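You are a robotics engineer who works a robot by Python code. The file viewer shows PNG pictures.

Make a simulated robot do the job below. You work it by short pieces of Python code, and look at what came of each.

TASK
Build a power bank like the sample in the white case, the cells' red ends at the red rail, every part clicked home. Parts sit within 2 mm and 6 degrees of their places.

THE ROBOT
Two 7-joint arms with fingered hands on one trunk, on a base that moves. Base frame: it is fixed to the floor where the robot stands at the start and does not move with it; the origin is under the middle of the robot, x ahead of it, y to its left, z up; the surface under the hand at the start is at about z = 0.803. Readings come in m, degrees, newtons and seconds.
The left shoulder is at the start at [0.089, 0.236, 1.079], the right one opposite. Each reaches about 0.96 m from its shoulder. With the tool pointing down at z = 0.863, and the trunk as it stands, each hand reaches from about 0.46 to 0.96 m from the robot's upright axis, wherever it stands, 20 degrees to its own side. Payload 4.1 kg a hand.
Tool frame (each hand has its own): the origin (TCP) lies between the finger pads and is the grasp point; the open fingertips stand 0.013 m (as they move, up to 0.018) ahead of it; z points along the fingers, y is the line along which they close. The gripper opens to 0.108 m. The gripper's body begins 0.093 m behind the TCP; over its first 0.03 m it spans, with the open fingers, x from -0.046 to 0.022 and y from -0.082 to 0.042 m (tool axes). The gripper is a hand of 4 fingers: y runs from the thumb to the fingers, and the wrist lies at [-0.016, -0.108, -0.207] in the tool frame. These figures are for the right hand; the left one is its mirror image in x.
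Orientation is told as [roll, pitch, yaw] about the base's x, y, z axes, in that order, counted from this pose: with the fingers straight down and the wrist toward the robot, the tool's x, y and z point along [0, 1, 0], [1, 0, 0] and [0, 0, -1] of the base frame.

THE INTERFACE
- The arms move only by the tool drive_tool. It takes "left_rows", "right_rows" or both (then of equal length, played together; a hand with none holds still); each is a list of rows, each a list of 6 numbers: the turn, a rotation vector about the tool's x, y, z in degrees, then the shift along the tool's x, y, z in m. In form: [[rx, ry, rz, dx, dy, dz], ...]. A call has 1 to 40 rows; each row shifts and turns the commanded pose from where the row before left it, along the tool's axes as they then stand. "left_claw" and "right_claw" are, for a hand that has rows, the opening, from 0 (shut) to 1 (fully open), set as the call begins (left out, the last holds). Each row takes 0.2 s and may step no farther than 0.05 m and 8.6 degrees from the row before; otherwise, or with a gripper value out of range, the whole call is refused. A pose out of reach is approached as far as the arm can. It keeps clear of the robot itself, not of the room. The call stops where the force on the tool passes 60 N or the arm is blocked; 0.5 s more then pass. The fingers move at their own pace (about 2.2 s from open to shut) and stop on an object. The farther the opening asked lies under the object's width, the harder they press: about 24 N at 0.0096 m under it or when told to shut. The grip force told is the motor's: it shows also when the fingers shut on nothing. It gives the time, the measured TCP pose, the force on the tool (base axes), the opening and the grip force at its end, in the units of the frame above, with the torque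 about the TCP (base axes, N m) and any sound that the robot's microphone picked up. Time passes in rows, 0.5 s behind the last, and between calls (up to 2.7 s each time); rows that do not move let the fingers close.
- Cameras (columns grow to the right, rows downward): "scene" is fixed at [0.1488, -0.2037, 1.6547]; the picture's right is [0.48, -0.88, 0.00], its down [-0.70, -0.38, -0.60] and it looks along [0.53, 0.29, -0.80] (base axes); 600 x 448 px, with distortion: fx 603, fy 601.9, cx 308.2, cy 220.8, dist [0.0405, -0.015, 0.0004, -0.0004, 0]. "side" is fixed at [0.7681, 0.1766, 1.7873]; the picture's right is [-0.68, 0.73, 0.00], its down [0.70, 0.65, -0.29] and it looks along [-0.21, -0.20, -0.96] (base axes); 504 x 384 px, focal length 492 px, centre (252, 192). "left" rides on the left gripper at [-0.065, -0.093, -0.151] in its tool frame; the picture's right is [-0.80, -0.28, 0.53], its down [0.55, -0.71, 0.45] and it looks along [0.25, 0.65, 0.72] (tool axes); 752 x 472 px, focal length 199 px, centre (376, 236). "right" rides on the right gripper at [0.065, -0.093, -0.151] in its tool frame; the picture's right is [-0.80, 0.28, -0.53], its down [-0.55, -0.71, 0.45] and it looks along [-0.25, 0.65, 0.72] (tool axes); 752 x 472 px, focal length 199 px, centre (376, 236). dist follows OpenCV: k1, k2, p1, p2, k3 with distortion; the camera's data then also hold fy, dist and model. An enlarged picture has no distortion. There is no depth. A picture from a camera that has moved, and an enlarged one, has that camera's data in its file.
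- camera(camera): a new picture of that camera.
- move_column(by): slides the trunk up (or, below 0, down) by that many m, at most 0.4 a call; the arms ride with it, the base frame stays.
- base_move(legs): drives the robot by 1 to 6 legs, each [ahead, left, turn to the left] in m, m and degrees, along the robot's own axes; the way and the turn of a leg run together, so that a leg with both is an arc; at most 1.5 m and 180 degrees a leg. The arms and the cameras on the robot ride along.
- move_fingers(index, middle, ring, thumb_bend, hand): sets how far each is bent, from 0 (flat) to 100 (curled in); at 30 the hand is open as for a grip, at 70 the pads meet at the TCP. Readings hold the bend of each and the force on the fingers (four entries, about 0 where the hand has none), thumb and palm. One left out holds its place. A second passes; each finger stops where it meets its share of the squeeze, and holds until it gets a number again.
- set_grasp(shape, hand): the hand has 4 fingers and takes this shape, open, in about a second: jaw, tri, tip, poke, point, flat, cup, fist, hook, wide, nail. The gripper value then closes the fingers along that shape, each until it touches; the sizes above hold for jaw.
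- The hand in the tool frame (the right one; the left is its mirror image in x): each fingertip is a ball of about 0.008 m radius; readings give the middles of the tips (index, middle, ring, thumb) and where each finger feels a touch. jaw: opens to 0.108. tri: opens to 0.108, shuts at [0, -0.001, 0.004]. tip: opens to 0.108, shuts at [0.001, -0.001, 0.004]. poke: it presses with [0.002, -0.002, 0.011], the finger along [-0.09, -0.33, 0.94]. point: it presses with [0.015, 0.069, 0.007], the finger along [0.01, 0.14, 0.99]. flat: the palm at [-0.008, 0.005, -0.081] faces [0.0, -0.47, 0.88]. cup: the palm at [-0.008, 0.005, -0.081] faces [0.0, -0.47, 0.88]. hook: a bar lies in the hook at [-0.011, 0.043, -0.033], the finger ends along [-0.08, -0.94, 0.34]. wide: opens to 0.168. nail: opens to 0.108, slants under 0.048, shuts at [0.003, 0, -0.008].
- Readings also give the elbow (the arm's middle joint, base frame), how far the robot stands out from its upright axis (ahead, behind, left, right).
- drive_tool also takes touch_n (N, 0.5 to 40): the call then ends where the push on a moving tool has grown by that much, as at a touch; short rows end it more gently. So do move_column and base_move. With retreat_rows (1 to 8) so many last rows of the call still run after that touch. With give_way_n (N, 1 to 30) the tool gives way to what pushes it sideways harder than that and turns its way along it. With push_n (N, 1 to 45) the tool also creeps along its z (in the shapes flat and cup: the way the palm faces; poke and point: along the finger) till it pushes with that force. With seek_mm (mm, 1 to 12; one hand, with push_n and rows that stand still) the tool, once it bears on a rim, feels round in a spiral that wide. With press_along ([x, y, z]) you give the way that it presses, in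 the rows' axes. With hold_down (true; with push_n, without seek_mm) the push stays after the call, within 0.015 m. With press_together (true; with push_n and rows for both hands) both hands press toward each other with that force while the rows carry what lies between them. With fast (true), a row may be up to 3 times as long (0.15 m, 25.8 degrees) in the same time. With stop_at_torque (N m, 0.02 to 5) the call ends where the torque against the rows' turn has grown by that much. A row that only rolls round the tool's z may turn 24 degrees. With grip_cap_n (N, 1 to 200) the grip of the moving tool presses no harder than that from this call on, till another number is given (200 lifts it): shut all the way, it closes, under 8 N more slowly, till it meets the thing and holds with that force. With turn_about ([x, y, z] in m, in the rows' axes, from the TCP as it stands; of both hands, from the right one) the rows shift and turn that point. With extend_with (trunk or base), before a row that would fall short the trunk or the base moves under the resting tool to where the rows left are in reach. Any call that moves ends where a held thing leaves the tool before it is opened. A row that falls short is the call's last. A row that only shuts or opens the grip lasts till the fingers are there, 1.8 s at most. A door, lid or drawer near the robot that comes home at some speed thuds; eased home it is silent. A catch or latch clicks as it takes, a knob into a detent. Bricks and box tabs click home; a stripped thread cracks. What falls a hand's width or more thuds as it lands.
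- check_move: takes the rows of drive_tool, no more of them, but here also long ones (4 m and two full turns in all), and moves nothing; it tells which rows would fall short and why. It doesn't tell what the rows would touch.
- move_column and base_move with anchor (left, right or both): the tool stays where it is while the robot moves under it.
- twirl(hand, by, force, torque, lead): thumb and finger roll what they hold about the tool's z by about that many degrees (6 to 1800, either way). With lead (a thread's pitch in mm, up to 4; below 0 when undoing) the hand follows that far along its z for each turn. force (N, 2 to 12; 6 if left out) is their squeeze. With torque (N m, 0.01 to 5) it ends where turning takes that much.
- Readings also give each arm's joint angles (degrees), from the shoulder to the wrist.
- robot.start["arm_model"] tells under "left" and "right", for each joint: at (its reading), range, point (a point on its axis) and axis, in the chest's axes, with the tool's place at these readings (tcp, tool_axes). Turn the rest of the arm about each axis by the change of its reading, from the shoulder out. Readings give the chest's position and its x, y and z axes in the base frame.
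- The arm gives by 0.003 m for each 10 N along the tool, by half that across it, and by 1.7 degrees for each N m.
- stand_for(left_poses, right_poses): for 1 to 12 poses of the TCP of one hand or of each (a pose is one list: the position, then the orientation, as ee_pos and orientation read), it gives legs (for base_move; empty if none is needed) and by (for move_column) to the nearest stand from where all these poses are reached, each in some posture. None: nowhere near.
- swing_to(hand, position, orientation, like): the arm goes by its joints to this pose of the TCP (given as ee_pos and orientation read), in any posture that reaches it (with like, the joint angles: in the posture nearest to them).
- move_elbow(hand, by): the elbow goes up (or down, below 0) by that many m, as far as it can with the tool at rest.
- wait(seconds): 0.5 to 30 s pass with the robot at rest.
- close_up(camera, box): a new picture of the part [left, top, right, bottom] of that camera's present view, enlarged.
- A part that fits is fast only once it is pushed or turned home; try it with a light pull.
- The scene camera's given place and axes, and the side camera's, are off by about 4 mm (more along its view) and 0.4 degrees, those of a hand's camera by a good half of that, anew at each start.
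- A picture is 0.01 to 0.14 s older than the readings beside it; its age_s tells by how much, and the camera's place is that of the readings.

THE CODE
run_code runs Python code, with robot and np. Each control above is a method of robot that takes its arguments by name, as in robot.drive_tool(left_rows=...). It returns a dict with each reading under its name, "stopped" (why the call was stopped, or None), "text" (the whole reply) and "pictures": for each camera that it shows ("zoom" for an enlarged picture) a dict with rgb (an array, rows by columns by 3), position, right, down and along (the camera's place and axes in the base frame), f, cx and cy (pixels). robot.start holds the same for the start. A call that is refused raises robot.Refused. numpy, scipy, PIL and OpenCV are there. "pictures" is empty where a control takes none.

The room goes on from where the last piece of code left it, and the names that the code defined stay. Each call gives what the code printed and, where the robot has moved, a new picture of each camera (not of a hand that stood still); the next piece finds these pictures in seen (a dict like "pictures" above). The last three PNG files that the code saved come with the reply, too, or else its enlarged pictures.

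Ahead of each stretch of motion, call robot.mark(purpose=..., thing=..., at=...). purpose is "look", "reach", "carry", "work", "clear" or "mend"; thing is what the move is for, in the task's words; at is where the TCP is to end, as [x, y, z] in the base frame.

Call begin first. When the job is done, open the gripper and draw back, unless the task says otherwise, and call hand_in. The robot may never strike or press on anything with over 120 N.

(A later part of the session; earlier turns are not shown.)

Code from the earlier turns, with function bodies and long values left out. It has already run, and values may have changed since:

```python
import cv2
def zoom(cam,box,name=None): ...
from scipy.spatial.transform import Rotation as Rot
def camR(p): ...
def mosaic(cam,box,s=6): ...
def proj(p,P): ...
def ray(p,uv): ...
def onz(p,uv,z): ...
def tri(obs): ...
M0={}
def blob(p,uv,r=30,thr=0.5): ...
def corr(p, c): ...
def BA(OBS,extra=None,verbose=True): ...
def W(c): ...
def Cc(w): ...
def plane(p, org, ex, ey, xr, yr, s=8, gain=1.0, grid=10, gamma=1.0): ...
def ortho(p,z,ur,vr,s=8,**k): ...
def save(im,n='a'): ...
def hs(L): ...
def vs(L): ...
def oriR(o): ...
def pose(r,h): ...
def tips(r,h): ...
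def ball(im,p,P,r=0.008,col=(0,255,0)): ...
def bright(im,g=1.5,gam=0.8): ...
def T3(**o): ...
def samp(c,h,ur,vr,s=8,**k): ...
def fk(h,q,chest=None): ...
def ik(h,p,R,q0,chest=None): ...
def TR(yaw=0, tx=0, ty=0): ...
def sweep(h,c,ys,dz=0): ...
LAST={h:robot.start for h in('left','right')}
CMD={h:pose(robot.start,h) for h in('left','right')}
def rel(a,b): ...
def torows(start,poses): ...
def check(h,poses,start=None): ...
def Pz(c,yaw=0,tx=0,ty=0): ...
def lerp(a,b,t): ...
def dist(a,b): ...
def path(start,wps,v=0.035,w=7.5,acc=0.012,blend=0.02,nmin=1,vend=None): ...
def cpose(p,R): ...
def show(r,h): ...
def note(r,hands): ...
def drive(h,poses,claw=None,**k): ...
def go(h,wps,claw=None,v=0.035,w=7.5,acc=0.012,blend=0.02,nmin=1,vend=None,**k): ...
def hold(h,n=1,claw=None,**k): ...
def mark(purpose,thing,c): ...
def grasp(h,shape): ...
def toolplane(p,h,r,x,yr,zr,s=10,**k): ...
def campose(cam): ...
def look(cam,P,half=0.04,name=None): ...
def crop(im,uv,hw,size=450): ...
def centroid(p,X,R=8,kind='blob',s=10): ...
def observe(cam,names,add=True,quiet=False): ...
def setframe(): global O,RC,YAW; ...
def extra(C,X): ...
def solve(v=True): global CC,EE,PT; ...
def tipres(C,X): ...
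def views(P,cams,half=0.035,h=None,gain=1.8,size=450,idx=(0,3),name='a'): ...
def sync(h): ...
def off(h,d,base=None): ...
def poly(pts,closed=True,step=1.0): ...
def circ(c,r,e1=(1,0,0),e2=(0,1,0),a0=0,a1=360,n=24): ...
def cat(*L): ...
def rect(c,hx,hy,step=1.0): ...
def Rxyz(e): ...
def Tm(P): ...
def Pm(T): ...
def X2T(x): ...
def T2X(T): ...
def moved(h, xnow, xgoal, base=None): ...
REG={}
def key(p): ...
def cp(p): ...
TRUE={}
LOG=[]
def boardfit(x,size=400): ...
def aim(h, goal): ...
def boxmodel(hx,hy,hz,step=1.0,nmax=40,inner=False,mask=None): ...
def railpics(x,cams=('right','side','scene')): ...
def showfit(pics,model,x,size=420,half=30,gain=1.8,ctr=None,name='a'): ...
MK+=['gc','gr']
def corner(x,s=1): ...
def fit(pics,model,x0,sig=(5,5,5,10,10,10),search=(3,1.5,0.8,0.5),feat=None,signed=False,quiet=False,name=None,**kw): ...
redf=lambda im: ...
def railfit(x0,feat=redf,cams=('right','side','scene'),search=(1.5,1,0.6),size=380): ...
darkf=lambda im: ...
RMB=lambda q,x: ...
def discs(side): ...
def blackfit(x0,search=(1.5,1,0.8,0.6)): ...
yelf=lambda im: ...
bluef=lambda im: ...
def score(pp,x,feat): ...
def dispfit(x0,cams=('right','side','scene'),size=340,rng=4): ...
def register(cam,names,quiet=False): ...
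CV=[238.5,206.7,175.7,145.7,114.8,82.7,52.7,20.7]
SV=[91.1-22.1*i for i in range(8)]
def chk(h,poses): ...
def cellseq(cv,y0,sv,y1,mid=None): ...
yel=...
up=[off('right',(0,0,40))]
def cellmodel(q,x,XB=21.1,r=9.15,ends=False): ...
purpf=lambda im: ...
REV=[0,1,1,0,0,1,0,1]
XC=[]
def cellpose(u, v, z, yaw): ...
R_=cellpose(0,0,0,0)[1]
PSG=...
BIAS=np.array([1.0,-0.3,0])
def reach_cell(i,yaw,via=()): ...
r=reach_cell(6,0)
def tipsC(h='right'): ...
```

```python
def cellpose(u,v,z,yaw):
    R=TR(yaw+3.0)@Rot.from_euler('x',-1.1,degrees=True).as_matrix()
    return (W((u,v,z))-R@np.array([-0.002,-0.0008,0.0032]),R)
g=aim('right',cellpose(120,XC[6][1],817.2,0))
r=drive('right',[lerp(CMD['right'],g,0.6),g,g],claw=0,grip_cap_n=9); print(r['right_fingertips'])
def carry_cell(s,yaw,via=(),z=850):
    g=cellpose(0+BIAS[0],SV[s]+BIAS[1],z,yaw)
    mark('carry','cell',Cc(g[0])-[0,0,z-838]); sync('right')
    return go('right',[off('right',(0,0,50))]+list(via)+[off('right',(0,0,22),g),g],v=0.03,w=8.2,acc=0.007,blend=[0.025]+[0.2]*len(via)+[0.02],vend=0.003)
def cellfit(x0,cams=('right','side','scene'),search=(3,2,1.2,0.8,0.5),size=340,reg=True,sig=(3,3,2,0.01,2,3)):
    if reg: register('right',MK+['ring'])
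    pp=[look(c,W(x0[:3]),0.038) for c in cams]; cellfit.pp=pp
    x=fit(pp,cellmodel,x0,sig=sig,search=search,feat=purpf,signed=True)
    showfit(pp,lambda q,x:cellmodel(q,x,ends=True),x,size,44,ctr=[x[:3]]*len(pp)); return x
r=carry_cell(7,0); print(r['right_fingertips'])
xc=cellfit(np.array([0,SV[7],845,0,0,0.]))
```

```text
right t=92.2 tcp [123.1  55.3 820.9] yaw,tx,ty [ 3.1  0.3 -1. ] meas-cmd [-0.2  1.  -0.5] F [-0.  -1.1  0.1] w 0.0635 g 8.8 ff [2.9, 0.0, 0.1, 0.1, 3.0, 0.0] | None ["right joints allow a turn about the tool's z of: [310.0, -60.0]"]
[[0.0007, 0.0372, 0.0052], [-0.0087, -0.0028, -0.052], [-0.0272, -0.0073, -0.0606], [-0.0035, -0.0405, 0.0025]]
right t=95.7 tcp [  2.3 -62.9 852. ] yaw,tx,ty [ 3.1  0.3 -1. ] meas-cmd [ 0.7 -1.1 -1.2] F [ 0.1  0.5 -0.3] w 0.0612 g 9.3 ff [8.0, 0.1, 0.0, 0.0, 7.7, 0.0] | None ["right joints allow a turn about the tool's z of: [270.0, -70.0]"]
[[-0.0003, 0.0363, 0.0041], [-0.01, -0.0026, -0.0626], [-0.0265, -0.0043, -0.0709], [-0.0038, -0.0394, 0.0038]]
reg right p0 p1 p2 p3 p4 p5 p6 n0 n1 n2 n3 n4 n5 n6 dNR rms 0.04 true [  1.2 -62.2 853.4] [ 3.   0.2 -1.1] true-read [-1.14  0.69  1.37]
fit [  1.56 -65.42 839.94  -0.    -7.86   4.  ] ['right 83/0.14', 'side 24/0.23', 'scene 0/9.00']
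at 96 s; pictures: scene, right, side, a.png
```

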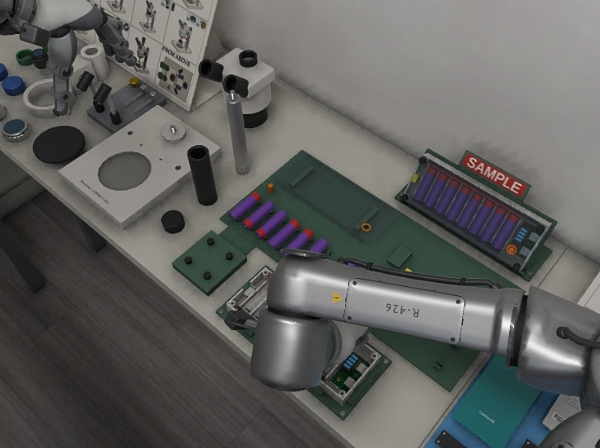

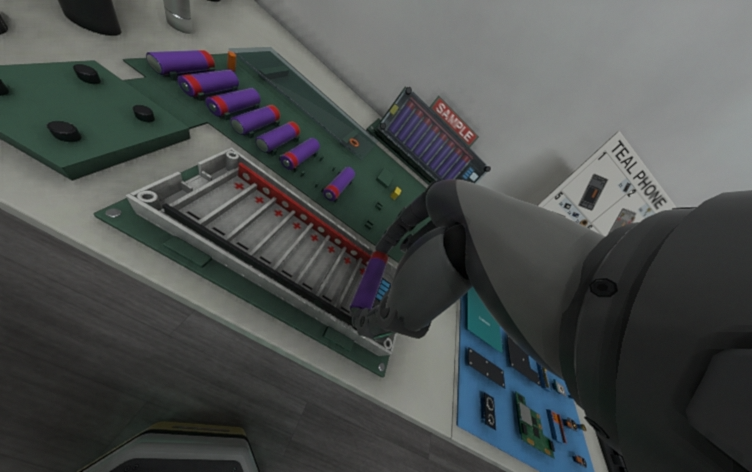

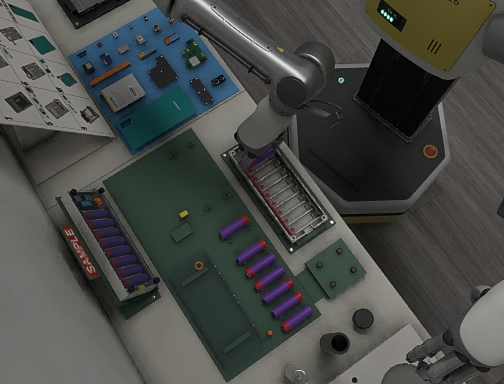

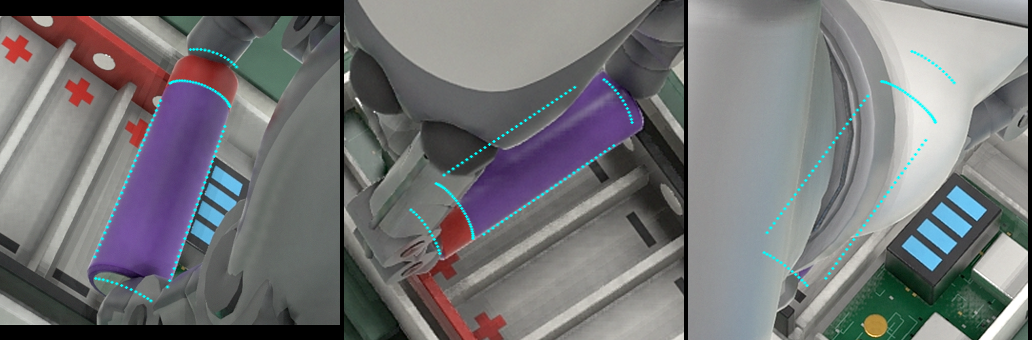

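```python
def cellmodel2(q,x,XB=21.15,r=9.2):
    c=(Cc(q['position'])-x[:3])@Rxyz(x[3:]); d=np.hypot(c[1],c[2]); a=np.degrees(np.arctan2(c[2],c[1])); b=np.degrees(np.arccos(r/d))
    L=[poly([(-27,r*np.cos(t),r*np.sin(t)),(19,r*np.cos(t),r*np.sin(t))],False,1.5) for t in np.radians([a-b,a+b])]
    L.append(circ((XB,0,0),r,(0,1,0),(0,0,1),a-68,a+72,40))
    return cat(*L)
def cellfit(x0,cams=('right','side','scene'),size=340,reg=True,pics=None,sz=1.5):
    if reg: register('right',MK+['ring'])
    pp=pics or [look(c,W(x0[:3]),0.038) for c in cams]; cellfit.pp=pp
    x=fit(pp[:1],cellmodel2,x0,sig=(5,5,0.05,0.01,0.02,3),search=(4,3,2,1.2,0.8,0.5),feat=purpf,signed=True)
    # walk along the hand camera's ray, and keep the depth that the fixed cameras like best
    d=x[:3]-Cc(cp(pp[0])['position']); d/=-d[2]; best=None; sc=[]
    FS=[cv2.GaussianBlur(purpf(p['rgb'].astype(np.float32)).astype(np.float32),(0,0),1.0) for p in pp[1:]]
    RS=[cv2.GaussianBlur(redf(p['rgb'].astype(np.float32)).astype(np.float32),(0,0),1.0) for p in pp[1:]]
    ts=np.arange(-5,5.01,0.1)
    for t in ts:
        y=x.copy(); y[:3]+=d*t; s=0
        for p,f,g in zip(pp[1:],FS,RS):
            q=cp(p); P=cellmodel2(q,y)[0][-40:]
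            smp=lambda im,dx:cv2.remap(im,*[c.astype(np.float32)[None] for c in proj(q,W((P+[dx,0,0])@Rxyz(y[3:]).T+y[:3])).T],cv2.INTER_LINEAR)[0]
            s+=(np.clip(smp(f,-0.45)-smp(f,0.45),0,None)*(smp(g,1.2)>35)).sum()
        sc.append(s)
    sc=np.array(sc); t=ts[sc.argmax()] if sc.max()>150 else 0; x[:3]+=d*t; print('depth step %.1f score %d'%(t,sc.max()))
    x=fit(pp,cellmodel2,x,sig=(1,1,0.5,0.01,0.15,1),search=(0.7,0.5),feat=purpf,signed=True)
    showfit(pp,lambda q,x:cellmodel(q,x,ends=True),x,size,44,ctr=[x[:3]]*len(pp)); return x
xc=cellfit(np.array([0,SV[7],845,0,0,0.]),reg=False,pics=cellfit.pp[:2],size=480)
```

```text
Traceback (most recent call last):
  File "code70", line 26, in <module>
    xc=cellfit(np.array([0,SV[7],845,0,0,0.]),reg=False,pics=cellfit.pp[:2],size=480)
                                                             ^^^^^^^^^^
AttributeError: 'function' object has no attribute 'pp'
at 96 s; pictures: none, as the robot has not moved
```

```python
xc=cellfit(np.array([0,SV[7],845,0,0,0.]),cams=('right','side'),reg=False,size=480)
```

```text
fit [ -1.72 -63.59 844.98   0.     0.     1.53] ['right 72/0.09']
depth step 2.7 score 948
fit [  0.46 -64.8  841.93   0.    -2.62   2.1 ] ['right 75/0.09', 'side 26/0.27']
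at 96 s; pictures: a.png
```

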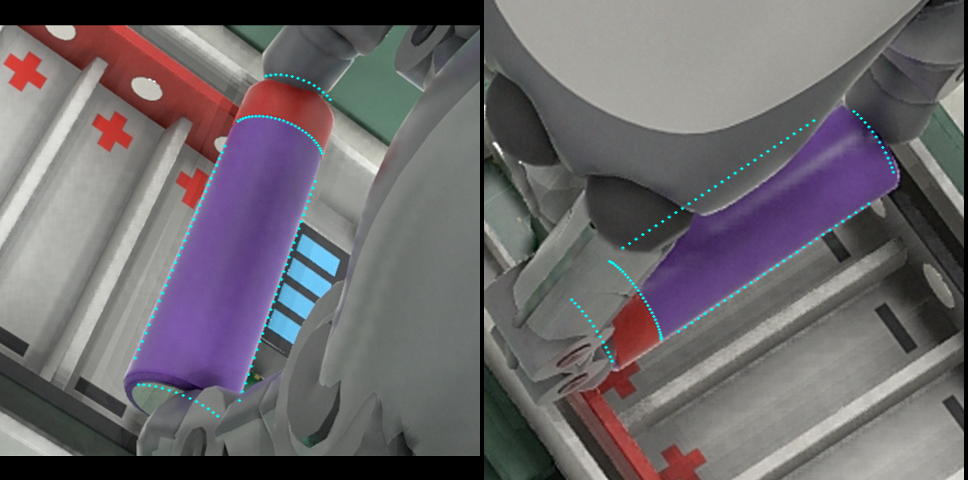

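```python
def cellmodel3(q,x,XB=21.15,r=9.15):
    c=(Cc(q['position'])-x[:3])@Rxyz(x[3:]); d=np.hypot(c[1],c[2]); a=np.degrees(np.arctan2(c[2],c[1])); b=np.degrees(np.arccos(r/d))
    L=[poly([(-29,r*np.cos(t),r*np.sin(t)),(28,r*np.cos(t),r*np.sin(t))],False,1.5) for t in np.radians([a-b,a+b])]
    L.append(circ((XB,0,0),r,(0,1,0),(0,0,1),a-68,a+72,30))
    # the end that faces away: outline; the end that faces the camera: its far rim
    for s,e in((1,31.35),(-1,-32.1)):
        if s*c[0]<32: L.append(circ((e,0,0),r-0.3,(0,1,0),(0,0,1),a-65,a+69,20))
        else: L.append(circ((e,0,0),r-0.3,(0,1,0),(0,0,1),a+115,a+249,20))
    return cat(*L)
colf=lambda im:np.stack([(im[...,2]-im[...,1]),(im[...,0]-im[...,1])],-1)/(im.sum(2,keepdims=True)+30)*300
for i in (6,7): fit([M0[c] for c in ('side','scene','right')],cellmodel3,XC[i],sig=(3,3,3,0.01,1,2),search=(0.8,0.5),feat=colf)
pp=cellfit.pp
xc=fit(pp,cellmodel3,xc+[0.3,0,-0.5,0,0.8,0],sig=(3,3,3,0.01,2,3),search=(1.2,0.8,0.5),feat=colf)
showfit(pp,cellmodel3,xc,600,42,ctr=[xc[:3]]*2)
```

```text
fit [119.78  52.45 812.52   0.     0.92   0.25] ['side 109/0.11', 'scene 137/0.10', 'right 104/0.07']
fit [120.13  20.49 812.39   0.     0.1  180.  ] ['side 96/0.10', 'scene 139/0.14', 'right 119/0.06']
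fit [ -0.21 -64.2  843.3    0.     1.59   0.79] ['right 106/0.11', 'side 26/0.48']
at 96 s; pictures: a.png
```

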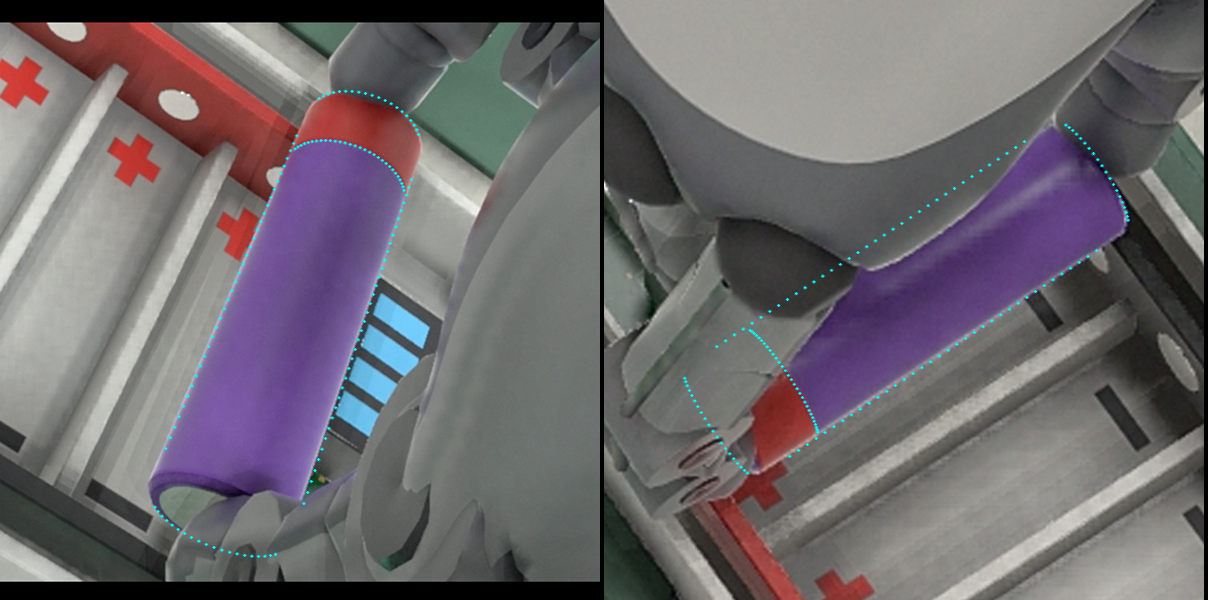

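```python
r=go('right',[off('right',(0.25,0.6,-11.5))],v=0.002,acc=0.003,touch_n=2)
register('right',MK+['ring']); print(tipsC())
def cellfit(x0,cams=('right','side','scene'),size=330,search=(2,1.2,0.8,0.5),pics=None):
    pp=pics or [look(c,W(x0[:3]),0.038) for c in cams]
    x=fit(pp,cellmodel3,x0,sig=(1,1,1,0.01,0.7,1),search=search,feat=colf)
    showfit(pp,cellmodel3,x,size,44,ctr=[x[:3]]*len(pp)); return x
t=tipsC().mean(0)
xc=cellfit(np.r_[t-[0,0,6.2],0,1,0.5],cams=('right','side'),size=420)
```

```text
right t=97.7 tcp [  2.4 -61.2 841.8] yaw,tx,ty [ 3.1  0.3 -1. ] meas-cmd [0.6 0.1 0.1] F [-0.6  0.1 -0.3] w 0.0607 g 9.4 ff [7.9, 0.0, 0.1, 0.1, 8.4, 0.0] | stopped in row 6 (right hand): the force on the tool changed by as much as was asked; the commanded pose now lies on the row's line, as far along as the tool got ["right joints allow a turn about the tool's z of: [270.0, -70.0]", "stopped in row 6 (right hand): the force on the tool changed by as much as was asked; the commanded pose now lies on the row's line, as far along as the tool got"]
reg right p0 p1 p2 p3 p4 p5 p6 n0 n1 n2 n3 n4 n5 n6 dNR rms 0.03 true [  2.3 -60.2 841.9] [ 3.1  0.3 -1. ] true-read [-0.17  0.91  0.01]
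[[ 38.6 -58.6 838.4]
 [-36.8 -66.1 837.3]]
fit [  0.21 -62.66 832.52  -0.    -0.25   1.43] ['right 102/0.14', 'side 29/0.45']
at 98 s; pictures: scene, right, side, a.png
```

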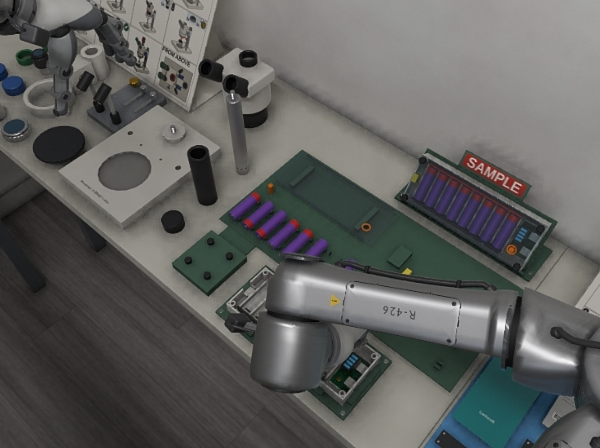

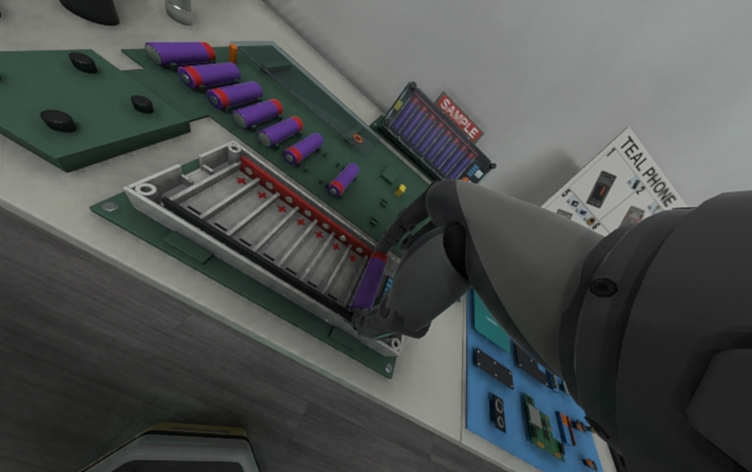

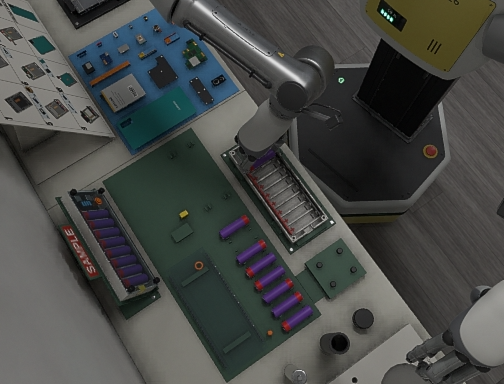

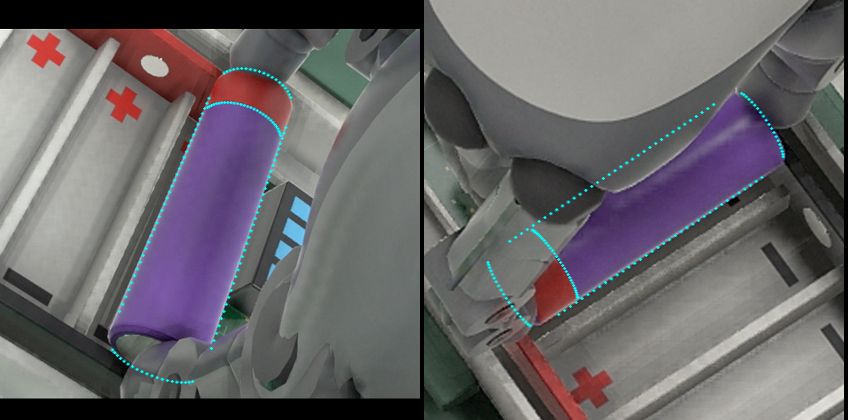

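```python
def cellpose(u,v,z,yaw):
    R=TR(yaw-2.8)@Rot.from_euler('x',-0.8,degrees=True).as_matrix()
    return (W((u,v,z))-R@np.array([-0.002,-0.0012,0.0035]),R)
mark('clear','cell',Cc(CMD['right'][0]))
r=drive('right',[off('right',(0,-0.5,0.6))],claw=0.67)
xc=cellfit(np.array([0,SV[7],819.8,0,0,0]),cams=('right','side'),size=420)
```

```text
right t=99.1 tcp [  1.5 -61.4 841.7] yaw,tx,ty [ 3.1  0.3 -1. ] meas-cmd [-1.   0.3 -0.7] F [0.  0.8 0.1] w 0.0743 g 0.1 ff [0.0, 0.0, 0.1, 0.0, 0.0, 0.1] | None ["right joints allow a turn about the tool's z of: [270.0, -70.0]"]
fit [ -0.08 -65.05 818.79  -0.     1.06  -0.62] ['right 76/0.08', 'side 29/0.70']
at 99 s; pictures: scene, right, side, a.png
```

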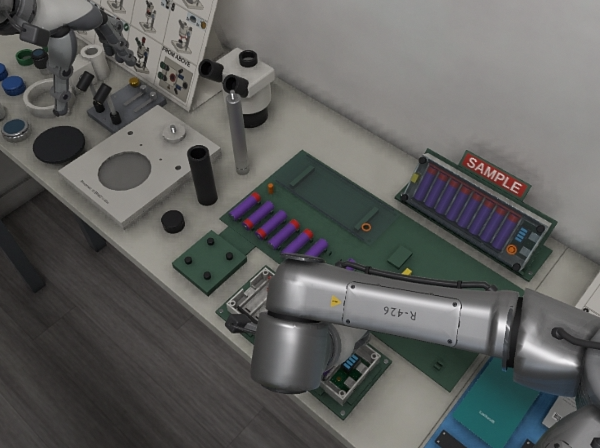

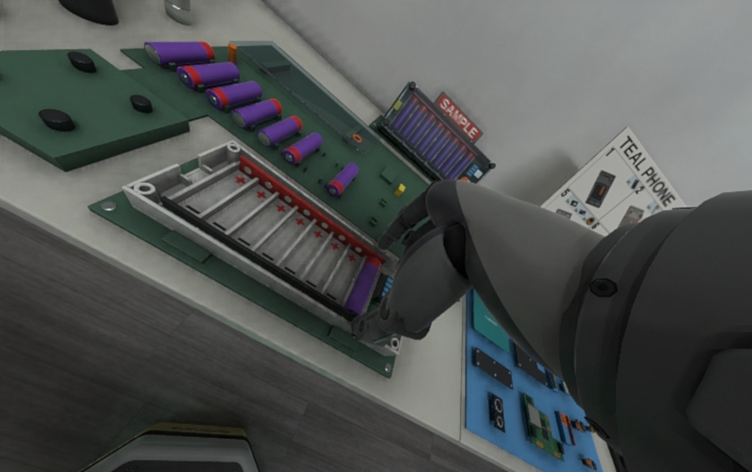

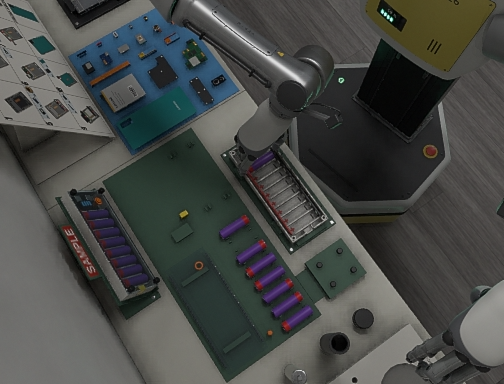

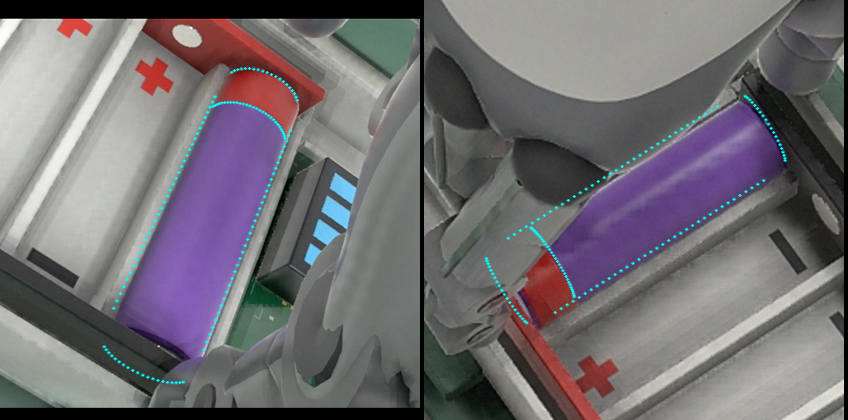

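```python
def press_cell(s,yaw,F=10):
    sync('right'); b=Cc(LAST_BIAS()[0]) if False else None
    d=np.array(BIAS)
    g=cellpose(d[0],SV[s]+d[1]+0.6*np.cos(np.radians(yaw))*-1,841.5,yaw); mark('work','cell',Cc(g[0])-[0,0,6])
    r=drive('right',[lerp(CMD['right'],g,t) if t>0.5 else off('right',(0,0,3*t/0.5)) for t in (0.5,0.8,1)],claw=0.33)
    r=go('right',[off('right',(0,0,-12))],v=0.0016,acc=0.004,touch_n=F)
    return r
r=press_cell(7,0); print(r['right_fingertips'])
```

```text
right t=100.2 tcp [  2.3 -63.1 845. ] yaw,tx,ty [-2.7 -0.5 -1.3] meas-cmd [ 0.  -0.6  0. ] F [-0.   0.6 -0.2] w 0.0398 g 0.1 ff [0.1, 0.1, 0.0, 0.0, 0.0, 0.0] | None ["right joints allow a turn about the tool's z of: [270.0, -80.0]"]
right t=102.3 tcp [  2.  -63.2 840.2] yaw,tx,ty [-2.7 -0.4 -1.1] meas-cmd [-0.3 -0.7  7.2] F [-1.3 -0.5  3.1] w 0.0296 g 4.8 ff [0.1, 0.0, 0.0, 0.0, 2.9, 0.0] | stopped in row 8 (right hand): the force on the tool changed by as much as was asked; the commanded pose now lies on the row's line, as far along as the tool got ["right joints allow a turn about the tool's z of: [270.0, -80.0]", 'heard: snap', "stopped in row 8 (right hand): the force on the tool changed by as much as was asked; the commanded pose now lies on the row's line, as far along as the tool got"]
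[[0.0007, 0.0177, 0.0022], [-0.0098, -0.0045, -0.0545], [-0.0267, -0.008, -0.0631], [-0.0005, -0.0197, 0.002]]
at 102 s; pictures: scene, right, side
```

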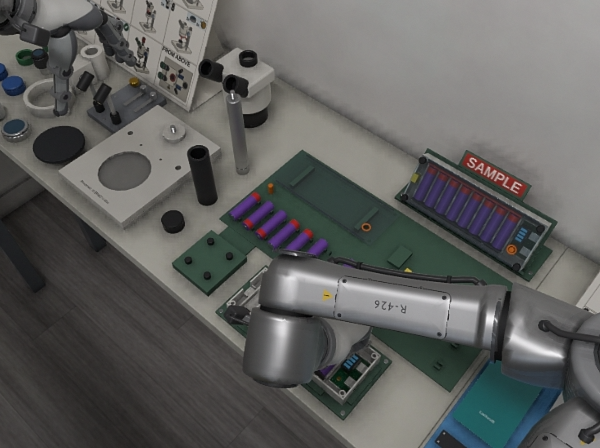

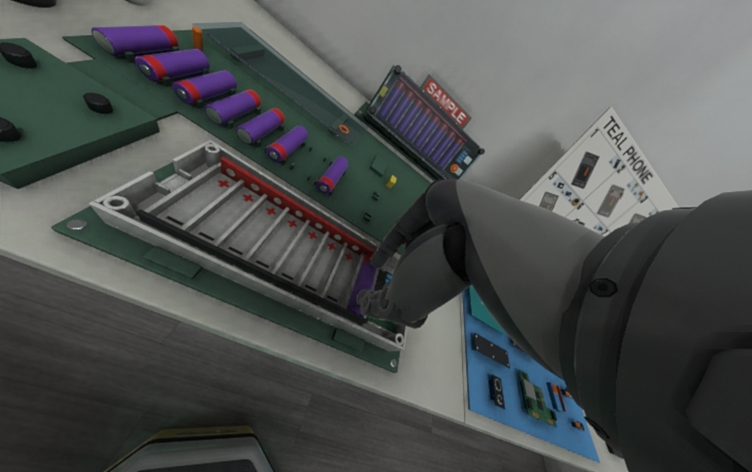

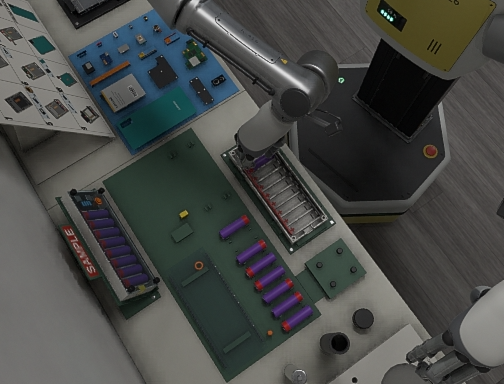

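```python
BIAS=np.array([1.0,-0.7,0])
def reach_cell(i,yaw,via=(),bias=None):
    b=BIAS if bias is None else bias
    g=cellpose(120+b[0],XC[i][1]+b[1],817.8,yaw)
    mark('reach','cell',Cc(g[0])); sync('right')
    r=go('right',[off('right',(0,0,30))]+list(via)+[off('right',(0,0,52),g),g],claw=0.7,v=0.033,w=8.2,acc=0.009,blend=[0.02]+[0.2]*len(via)+[0.03],vend=0.003)
    register('right',MK+['ring']); t=tipsC(); print('tips',t.tolist(),'off',np.round(t.mean(0)-[120,XC[i][1],817.4],1))
    return t.mean(0)-[120,XC[i][1],817.4]
def grip_cell(e):
    d=np.where(abs(e)>1.3,-e,0)
    r=drive('right',[off('right',d*0.6)]+[off('right',d)]*4,claw=0,grip_cap_n=9)
    return r
def hover_cell(s,yaw,via=(),bias=None,z=847,cams=('right','side')):
    b=BIAS if bias is None else bias
    g=cellpose(b[0],SV[s]+b[1],z,yaw)
    mark('carry','cell',Cc(g[0])-[0,0,z-838.5]); sync('right')
    r=go('right',[off('right',(0,0,52))]+list(via)+[off('right',(0,0,24),g),g],v=0.03,w=8.2,acc=0.007,blend=[0.025]+[0.2]*len(via)+[0.02],vend=0.003)
    register('right',MK+['ring']); t=tipsC(); print('tips',t.tolist(),'mid',t.mean(0),'slot',SV[s])
    x=cellfit(np.r_[t.mean(0)-[0,0,5.5],0,0,0],cams=cams,size=380)
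    return t.mean(0),x
e=reach_cell(4,0)
if abs(e).max()<3:
    grip_cell(e); m,xc=hover_cell(6,0)
```

```text
right t=105.9 tcp [122.4 114.1 819.2] yaw,tx,ty [-2.7 -0.1 -1. ] meas-cmd [ 0.2 -1.7 -2.1] F [-0.3  0.   0.8] w 0.0771 g 0.1 ff [0.0, 0.1, 0.0, 0.0, 0.0, 0.1] | None ["right joints allow a turn about the tool's z of: [90.0, -70.0]"]
reg right p0 dFL rms 0.07 true [123.2 113.9 819. ] [-3.  -0.  -1.1] true-read [ 0.77 -0.13 -0.23]
tips [[168.3, 111.3, 816.5], [77.0, 111.2, 815.8]] off [ 2.7 -3.2 -1.2]
at 106 s; pictures: scene, right, side, 658_zoom.png, 659_zoom.png, 660_zoom.png
```

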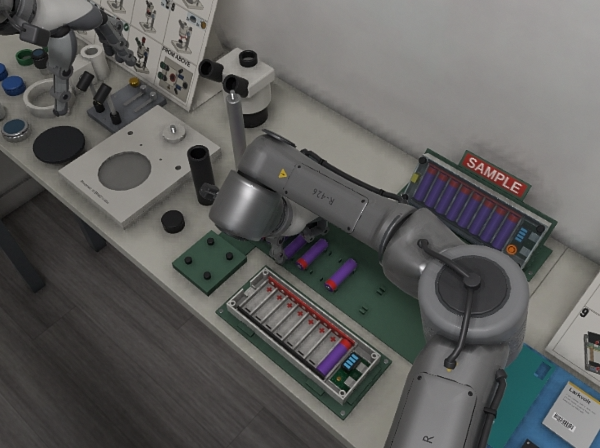

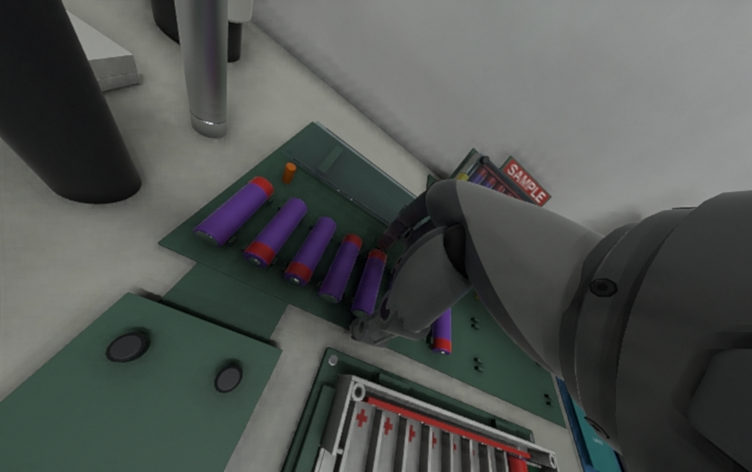

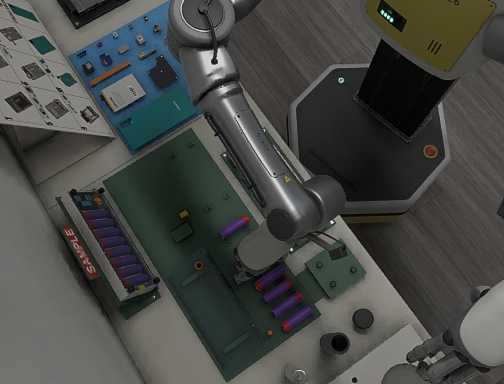

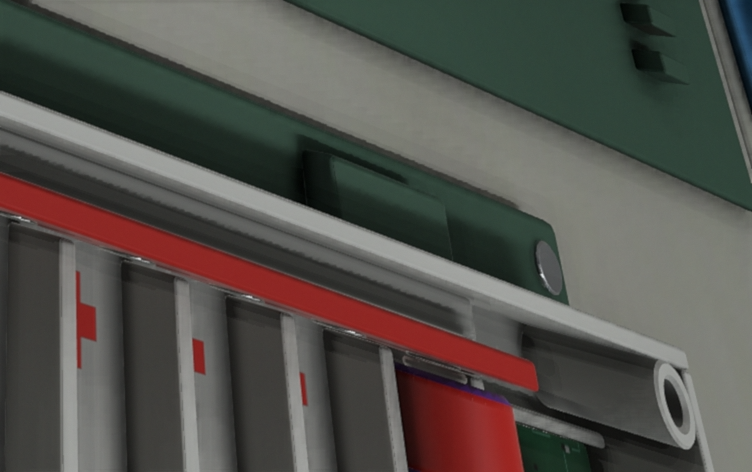

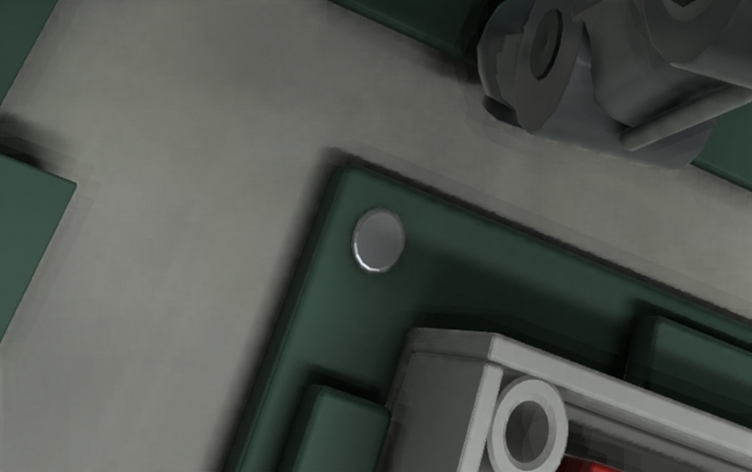

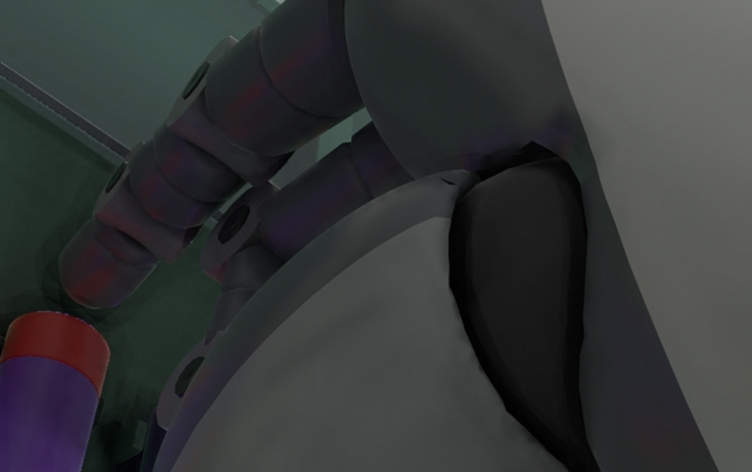

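```python
LEFT=[0,1,2,3,4,5,7]
def regcells(i,h='right'):
    ids=sorted(LEFT,key=lambda j:abs(j-i)); yaw=cpose(*pose(LAST[h],h))[1][0]
    ids=[j for j in ids if (j<=i if abs(yaw)<90 else j>=i)][:3]
    c0=np.array([120,XC[i][1],812.4])
    def model(q,x):
        L=[]
        for j in ids:
            o=np.array([0,XC[j][1]-XC[i][1],0]); P,Tn=cellmodel3(q,np.r_[x[:3]+o,0,0,180*REV[j]]); Rz=Rxyz([0,0,180*REV[j]]); L.append((P@Rz.T+o,Tn@Rz.T))
        return cat(*L)
    p=look(h,W(c0+[0,np.mean([XC[j][1] for j in ids])-c0[1],0]),0.055); REG.pop(key(p),None)
    x=fit([p],model,np.r_[c0,0,0,0],sig=(1.5,1.5,0.3,.03,.03,.05),search=(3,2,1.2,0.8,0.5),feat=colf)
    showfit([p],model,x,400,55)
    P,R=pose(LAST[h],h); TRUE[h]=(P-RC@(x[:3]-c0)/1000,R); t=tipsC(h); e=t.mean(0)-[120,XC[i][1],817.4]
    print('true-read',np.round(c0-x[:3],1),'tips',t.tolist(),'off',np.round(e,1)); return e
e=regcells(4)
```

```text
fit [118.93 114.21 812.46   0.     0.47  -0.06] ['right 312/0.12']
true-read [ 1.1  0.3 -0.1] tips [[168.6, 111.9, 816.6], [77.3, 111.4, 816.1]] off [ 2.9 -2.8 -1. ]
at 106 s; pictures: a.png
```

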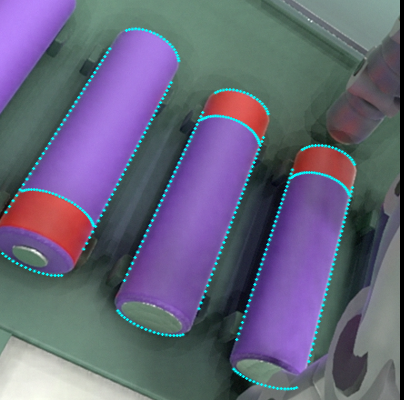

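```python
def grip_cell(e):
    d=np.where(abs(e)>0.9,-e,0)
    return drive('right',[off('right',d*0.8)]+[off('right',d)]*4,claw=0,grip_cap_n=9)
def reach_cell(i,yaw,via=(),bias=(0.3,0,0.8)):
    b=bias; g=cellpose(120+b[0],XC[i][1]+b[1],817.6+b[2],yaw)
    mark('reach','cell',Cc(g[0])); sync('right')
    r=go('right',[off('right',(0,0,30))]+list(via)+[off('right',(0,0,52),g),g],claw=0.7,v=0.033,w=8.2,acc=0.009,blend=[0.02]+[0.2]*len(via)+[0.03],vend=0.003)
    return regcells(i)
grip_cell(e); LEFT.remove(4); m,xc=hover_cell(6,0)
```

```text
right t=107.3 tcp [120.3 117.7 821.7] yaw,tx,ty [-2.7 -0.1 -1.2] meas-cmd [ 1.  -0.9 -0.6] F [0.1 0.  0.5] w 0.0614 g 9.4 ff [7.2, 0.2, 0.0, 0.0, 7.1, 0.1] | None ["right joints allow a turn about the tool's z of: [80.0, -70.0]"]
right t=111.0 tcp [  1.1 -38.8 850.7] yaw,tx,ty [-3.   0.2 -0.3] meas-cmd [-1.2  1.4  0.2] F [-0.   0.6 -0.5] w 0.0608 g 8.7 ff [8.3, 0.0, 0.1, 0.0, 8.2, 0.0] | None ["right joints allow a turn about the tool's z of: [270.0, -80.0]"]
reg right p0 p1 p2 p3 p4 p5 p6 n0 n1 n2 n3 n4 n5 dNL ring rms 0.08 true [  0.7 -37.3 851.2] [-3.2  0.2 -0.5] true-read [-0.36  1.52  0.43]
tips [[36.2, -39.8, 846.6], [-38.6, -39.7, 849.3]] mid [ -1.2  -39.75 847.95] slot -41.50000000000003
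fit [ -0.99 -42.33 841.97   0.     0.21  -0.17] ['right 101/0.07', 'side 51/0.25']
at 111 s; pictures: scene, right, side, a.png
```

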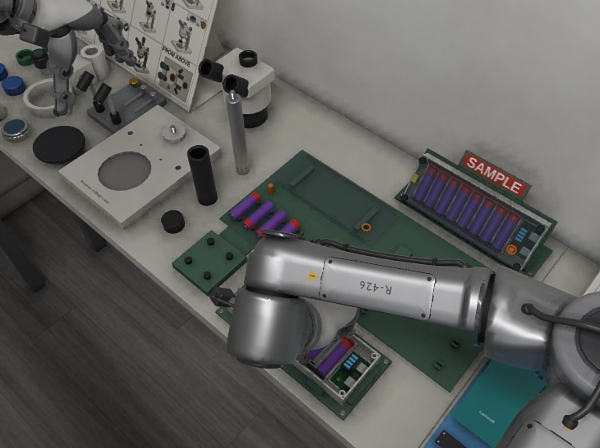

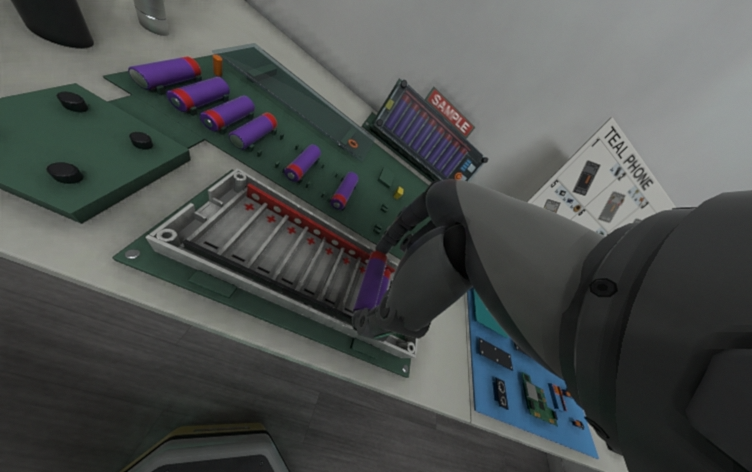

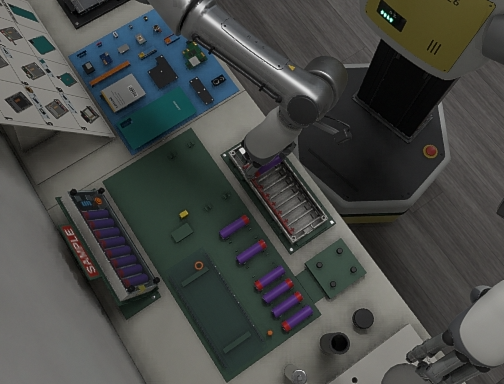

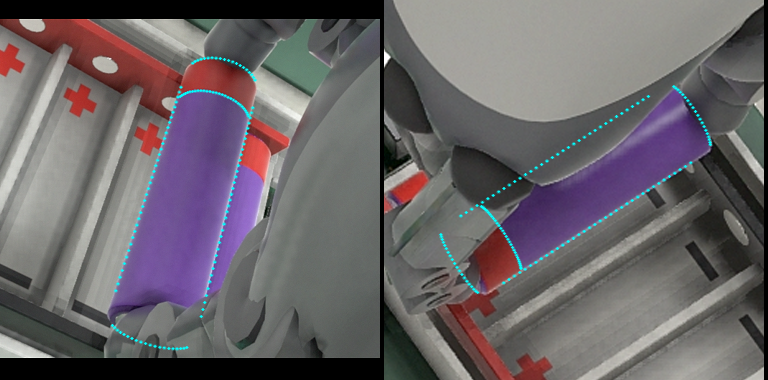

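```python
def seat_cell(s,yaw,m,xc,cams=('right','side')):
    t=tipsC(); dz=838.2-t[:,2].min(); du=-(0.65*xc[0]+0.35*m[0]); dv=SV[s]-xc[1]
    z0=Cc(pose(LAST['right'],'right')[0])[2]
    r=go('right',[off('right',(du,dv,dz*0.3)),off('right',(du,dv,dz))],v=0.002,acc=0.003,blend=0.001,touch_n=2)
    got=Cc(pose(r,'right')[0])[2]-z0; print('asked',np.round([du,dv,dz],1),'went %.1f'%got,'bottom at %.1f'%(xc[2]+got-9.2))
    if xc[2]+got-9.2>826.3: return False
    mark('clear','cell',Cc(CMD['right'][0]))
    drive('right',[off('right',(0,0,0.5))],claw=0.67)
    return True
def press_cell(s,yaw,F=10,bias=None):
    # correction from the last registration
    d=(pose(LOG[-1][0] and LAST['right'],'right')[0]*0+LOG[-1][1]-LOG[-1][3][0])@RC*1000
    sync('right'); g=cellpose(d[0],SV[s]+d[1]-1.3*np.cos(np.radians(yaw)),841.0+d[2],yaw); mark('work','cell',Cc(g[0])-[0,0,6])
    r=drive('right',[off('right',(0,0,2.5)),lerp(off('right',(0,0,3)),g,0.7),g],claw=0.36)
    r=go('right',[off('right',(0,0,-12))],v=0.0016,acc=0.004,touch_n=F)
    return 'snap' in r['text']
def slotcheck(s,cams=('right','side'),size=330):
    V=views(W((0,SV[s],820)),cams,0.05,size=size)
if seat_cell(6,0,m,xc):
    x=cellfit(np.array([0,SV[6],819.8,0,0,0]),cams=('right','side'),search=(1,0.8,0.5))
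    if abs(x[2]-819.8)<1.5 and abs(x[4])<2: print('snap',press_cell(6,0))
```

```text
right t=112.4 tcp [  2.4 -38.7 842.6] yaw,tx,ty [-3.   0.2 -0.3] meas-cmd [-0.9  0.7  0.5] F [-0.5 -0.9 -0.9] w 0.0608 g 8.7 ff [8.2, 0.0, 0.0, 0.1, 8.1, 0.0] | None ["right joints allow a turn about the tool's z of: [270.0, -80.0]"]
asked [ 1.1  0.8 -8.4] went -8.1 bottom at 824.7
right t=113.9 tcp [  2.2 -39.3 843. ] yaw,tx,ty [-3.   0.2 -0.3] meas-cmd [-1.1  0.2  0.4] F [ 0.5  0.1 -0.5] w 0.0733 g 0.1 ff [0.0, 0.0, 0.1, 0.0, 0.0, 0.0] | None ["right joints allow a turn about the tool's z of: [270.0, -80.0]"]
fit [  0.13 -42.31 820.37   0.    -0.15  -0.09] ['right 61/0.13', 'side 75/0.05']
right t=115.0 tcp [  2.  -42.8 842.9] yaw,tx,ty [-3.  -0.1 -0.6] meas-cmd [ 0.4 -0.4 -1.1] F [-0.2 -0.4  0. ] w 0.0433 g 2.2 ff [0.1, 0.0, 0.1, 0.0, 0.0, 0.0] | None ["right joints allow a turn about the tool's z of: [270.0, -80.0]"]
right t=117.0 tcp [  1.9 -41.3 840.5] yaw,tx,ty [-3.  -0.2 -0.6] meas-cmd [0.3 1.1 8.5] F [0.6 0.3 0. ] w 0.0359 g 5.1 ff [0.0, 0.0, 0.0, 0.0, 0.1, 0.0] | stopped in row 7 (right hand): the force on the tool changed by as much as was asked; the commanded pose now lies on the row's line, as far along as the tool got ["right joints allow a turn about the tool's z of: [270.0, -80.0]", 'heard: snap', "stopped in row 7 (right hand): the force on the tool changed by as much as was asked; the commanded pose now lies on the row's line, as far along as the tool got"]
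snap True
at 117 s; pictures: scene, right, side, a.png
```

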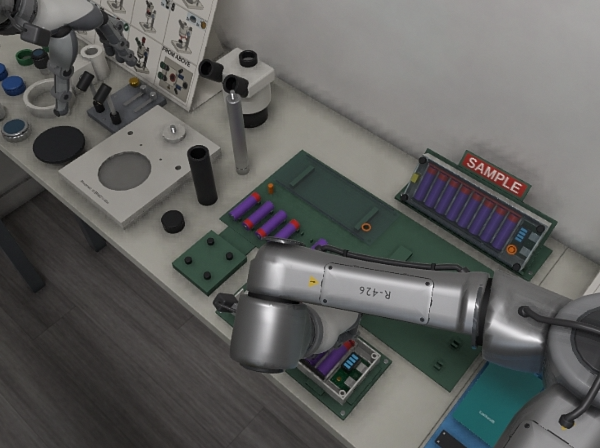

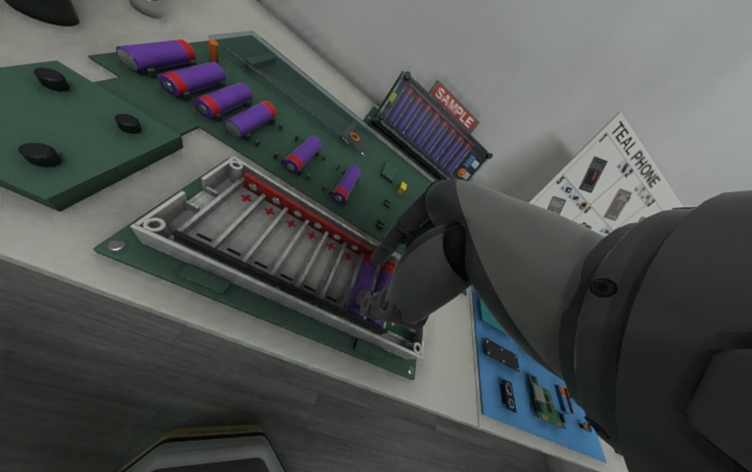

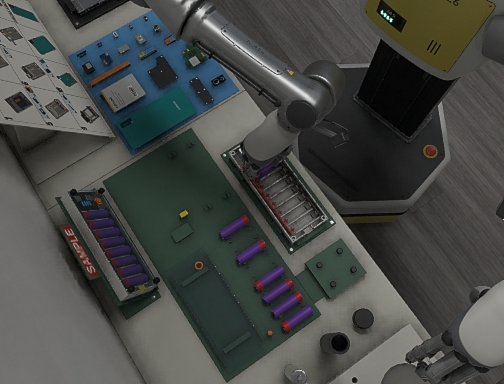

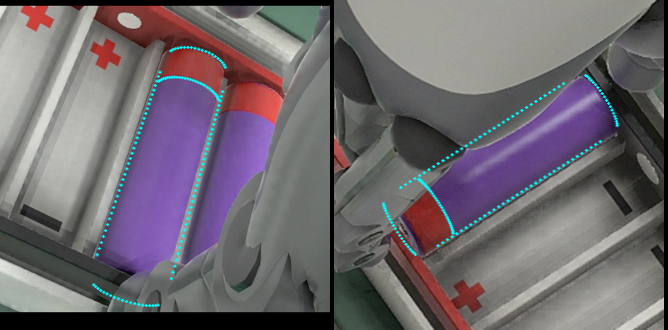

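```python
def clearance(poses):
    m=[9e9,9e9]
    for p,R in poses:
        for c,rad in (((0.065,-0.093,-0.151),32),((0.03,-0.08,-0.14),25),((-0.016,-0.108,-0.207),62),((-0.012,-0.06,-0.14),50),((-0.012,-0.01,-0.09),45)):
            x=Cc(p+R@np.array(c))
            for k,(u,v,r,top) in enumerate(((186,310,13,992),(95,310,17,920))):
                dh=max(0,np.hypot(x[0]-u,x[1]-v)-r); dz=max(0,x[2]-top); m[k]=min(m[k],np.hypot(dh,dz)-rad)
    return np.round(m)
print(clearance([cellpose(120,XC[j][1],817,0) for j in (0,1,2)]),clearance([Pz((179,232,820),0)]),clearance([Pz((179,232,820),20)]))
e=reach_cell(2,0)
if abs(e).max()<4: grip_cell(e); LEFT.remove(2)
sync('right'); g=cellpose(0,SV[5],847,-180); via=[cellpose(60,80,876,-90)]
ps=path(CMD['right'],[off('right',(0,0,52))]+via+[off('right',(0,0,24),g),g],v=0.03,w=8.2,acc=0.007,blend=[0.025,0.2,0.02],vend=0.003)
print(len(ps),clearance(ps)); chk('right',ps[::2]+[ps[-1],off('right',(0,0,-12),g)])
```

```text
[54. 21.] [34. 19.] [36. 32.]
right t=120.8 tcp [120.1 177.8 821.1] yaw,tx,ty [-2.7 -0.1 -0.9] meas-cmd [-1.5  0.5 -0.8] F [ 0.3  0.3 -0.6] w 0.0765 g 0.1 ff [0.0, 0.1, 0.1, 0.1, 0.0, 0.1] | None ["right joints allow a turn about the tool's z of: [50.0, -70.0]"]
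fit [120.65 175.21 812.64  -0.58   0.59  -0.07] ['right 294/0.15']
true-read [-0.6  0.2 -0.2] tips [[164.8, 175.8, 817.4], [73.1, 175.4, 817.3]] off [-1.   0.2 -0.1]
right t=123.1 tcp [122.  176.8 821.4] yaw,tx,ty [-2.7 -0.1 -0.9] meas-cmd [-0.5 -0.5 -0.5] F [-0.3  0.5  0.4] w 0.0604 g 9.3 ff [7.7, 0.0, 0.1, 0.0, 7.6, 0.1] | None ["right joints allow a turn about the tool's z of: [50.0, -70.0]"]
31 [84. 60.]
right every row is in reach
at 123 s; pictures: scene, right, side, a.png
```

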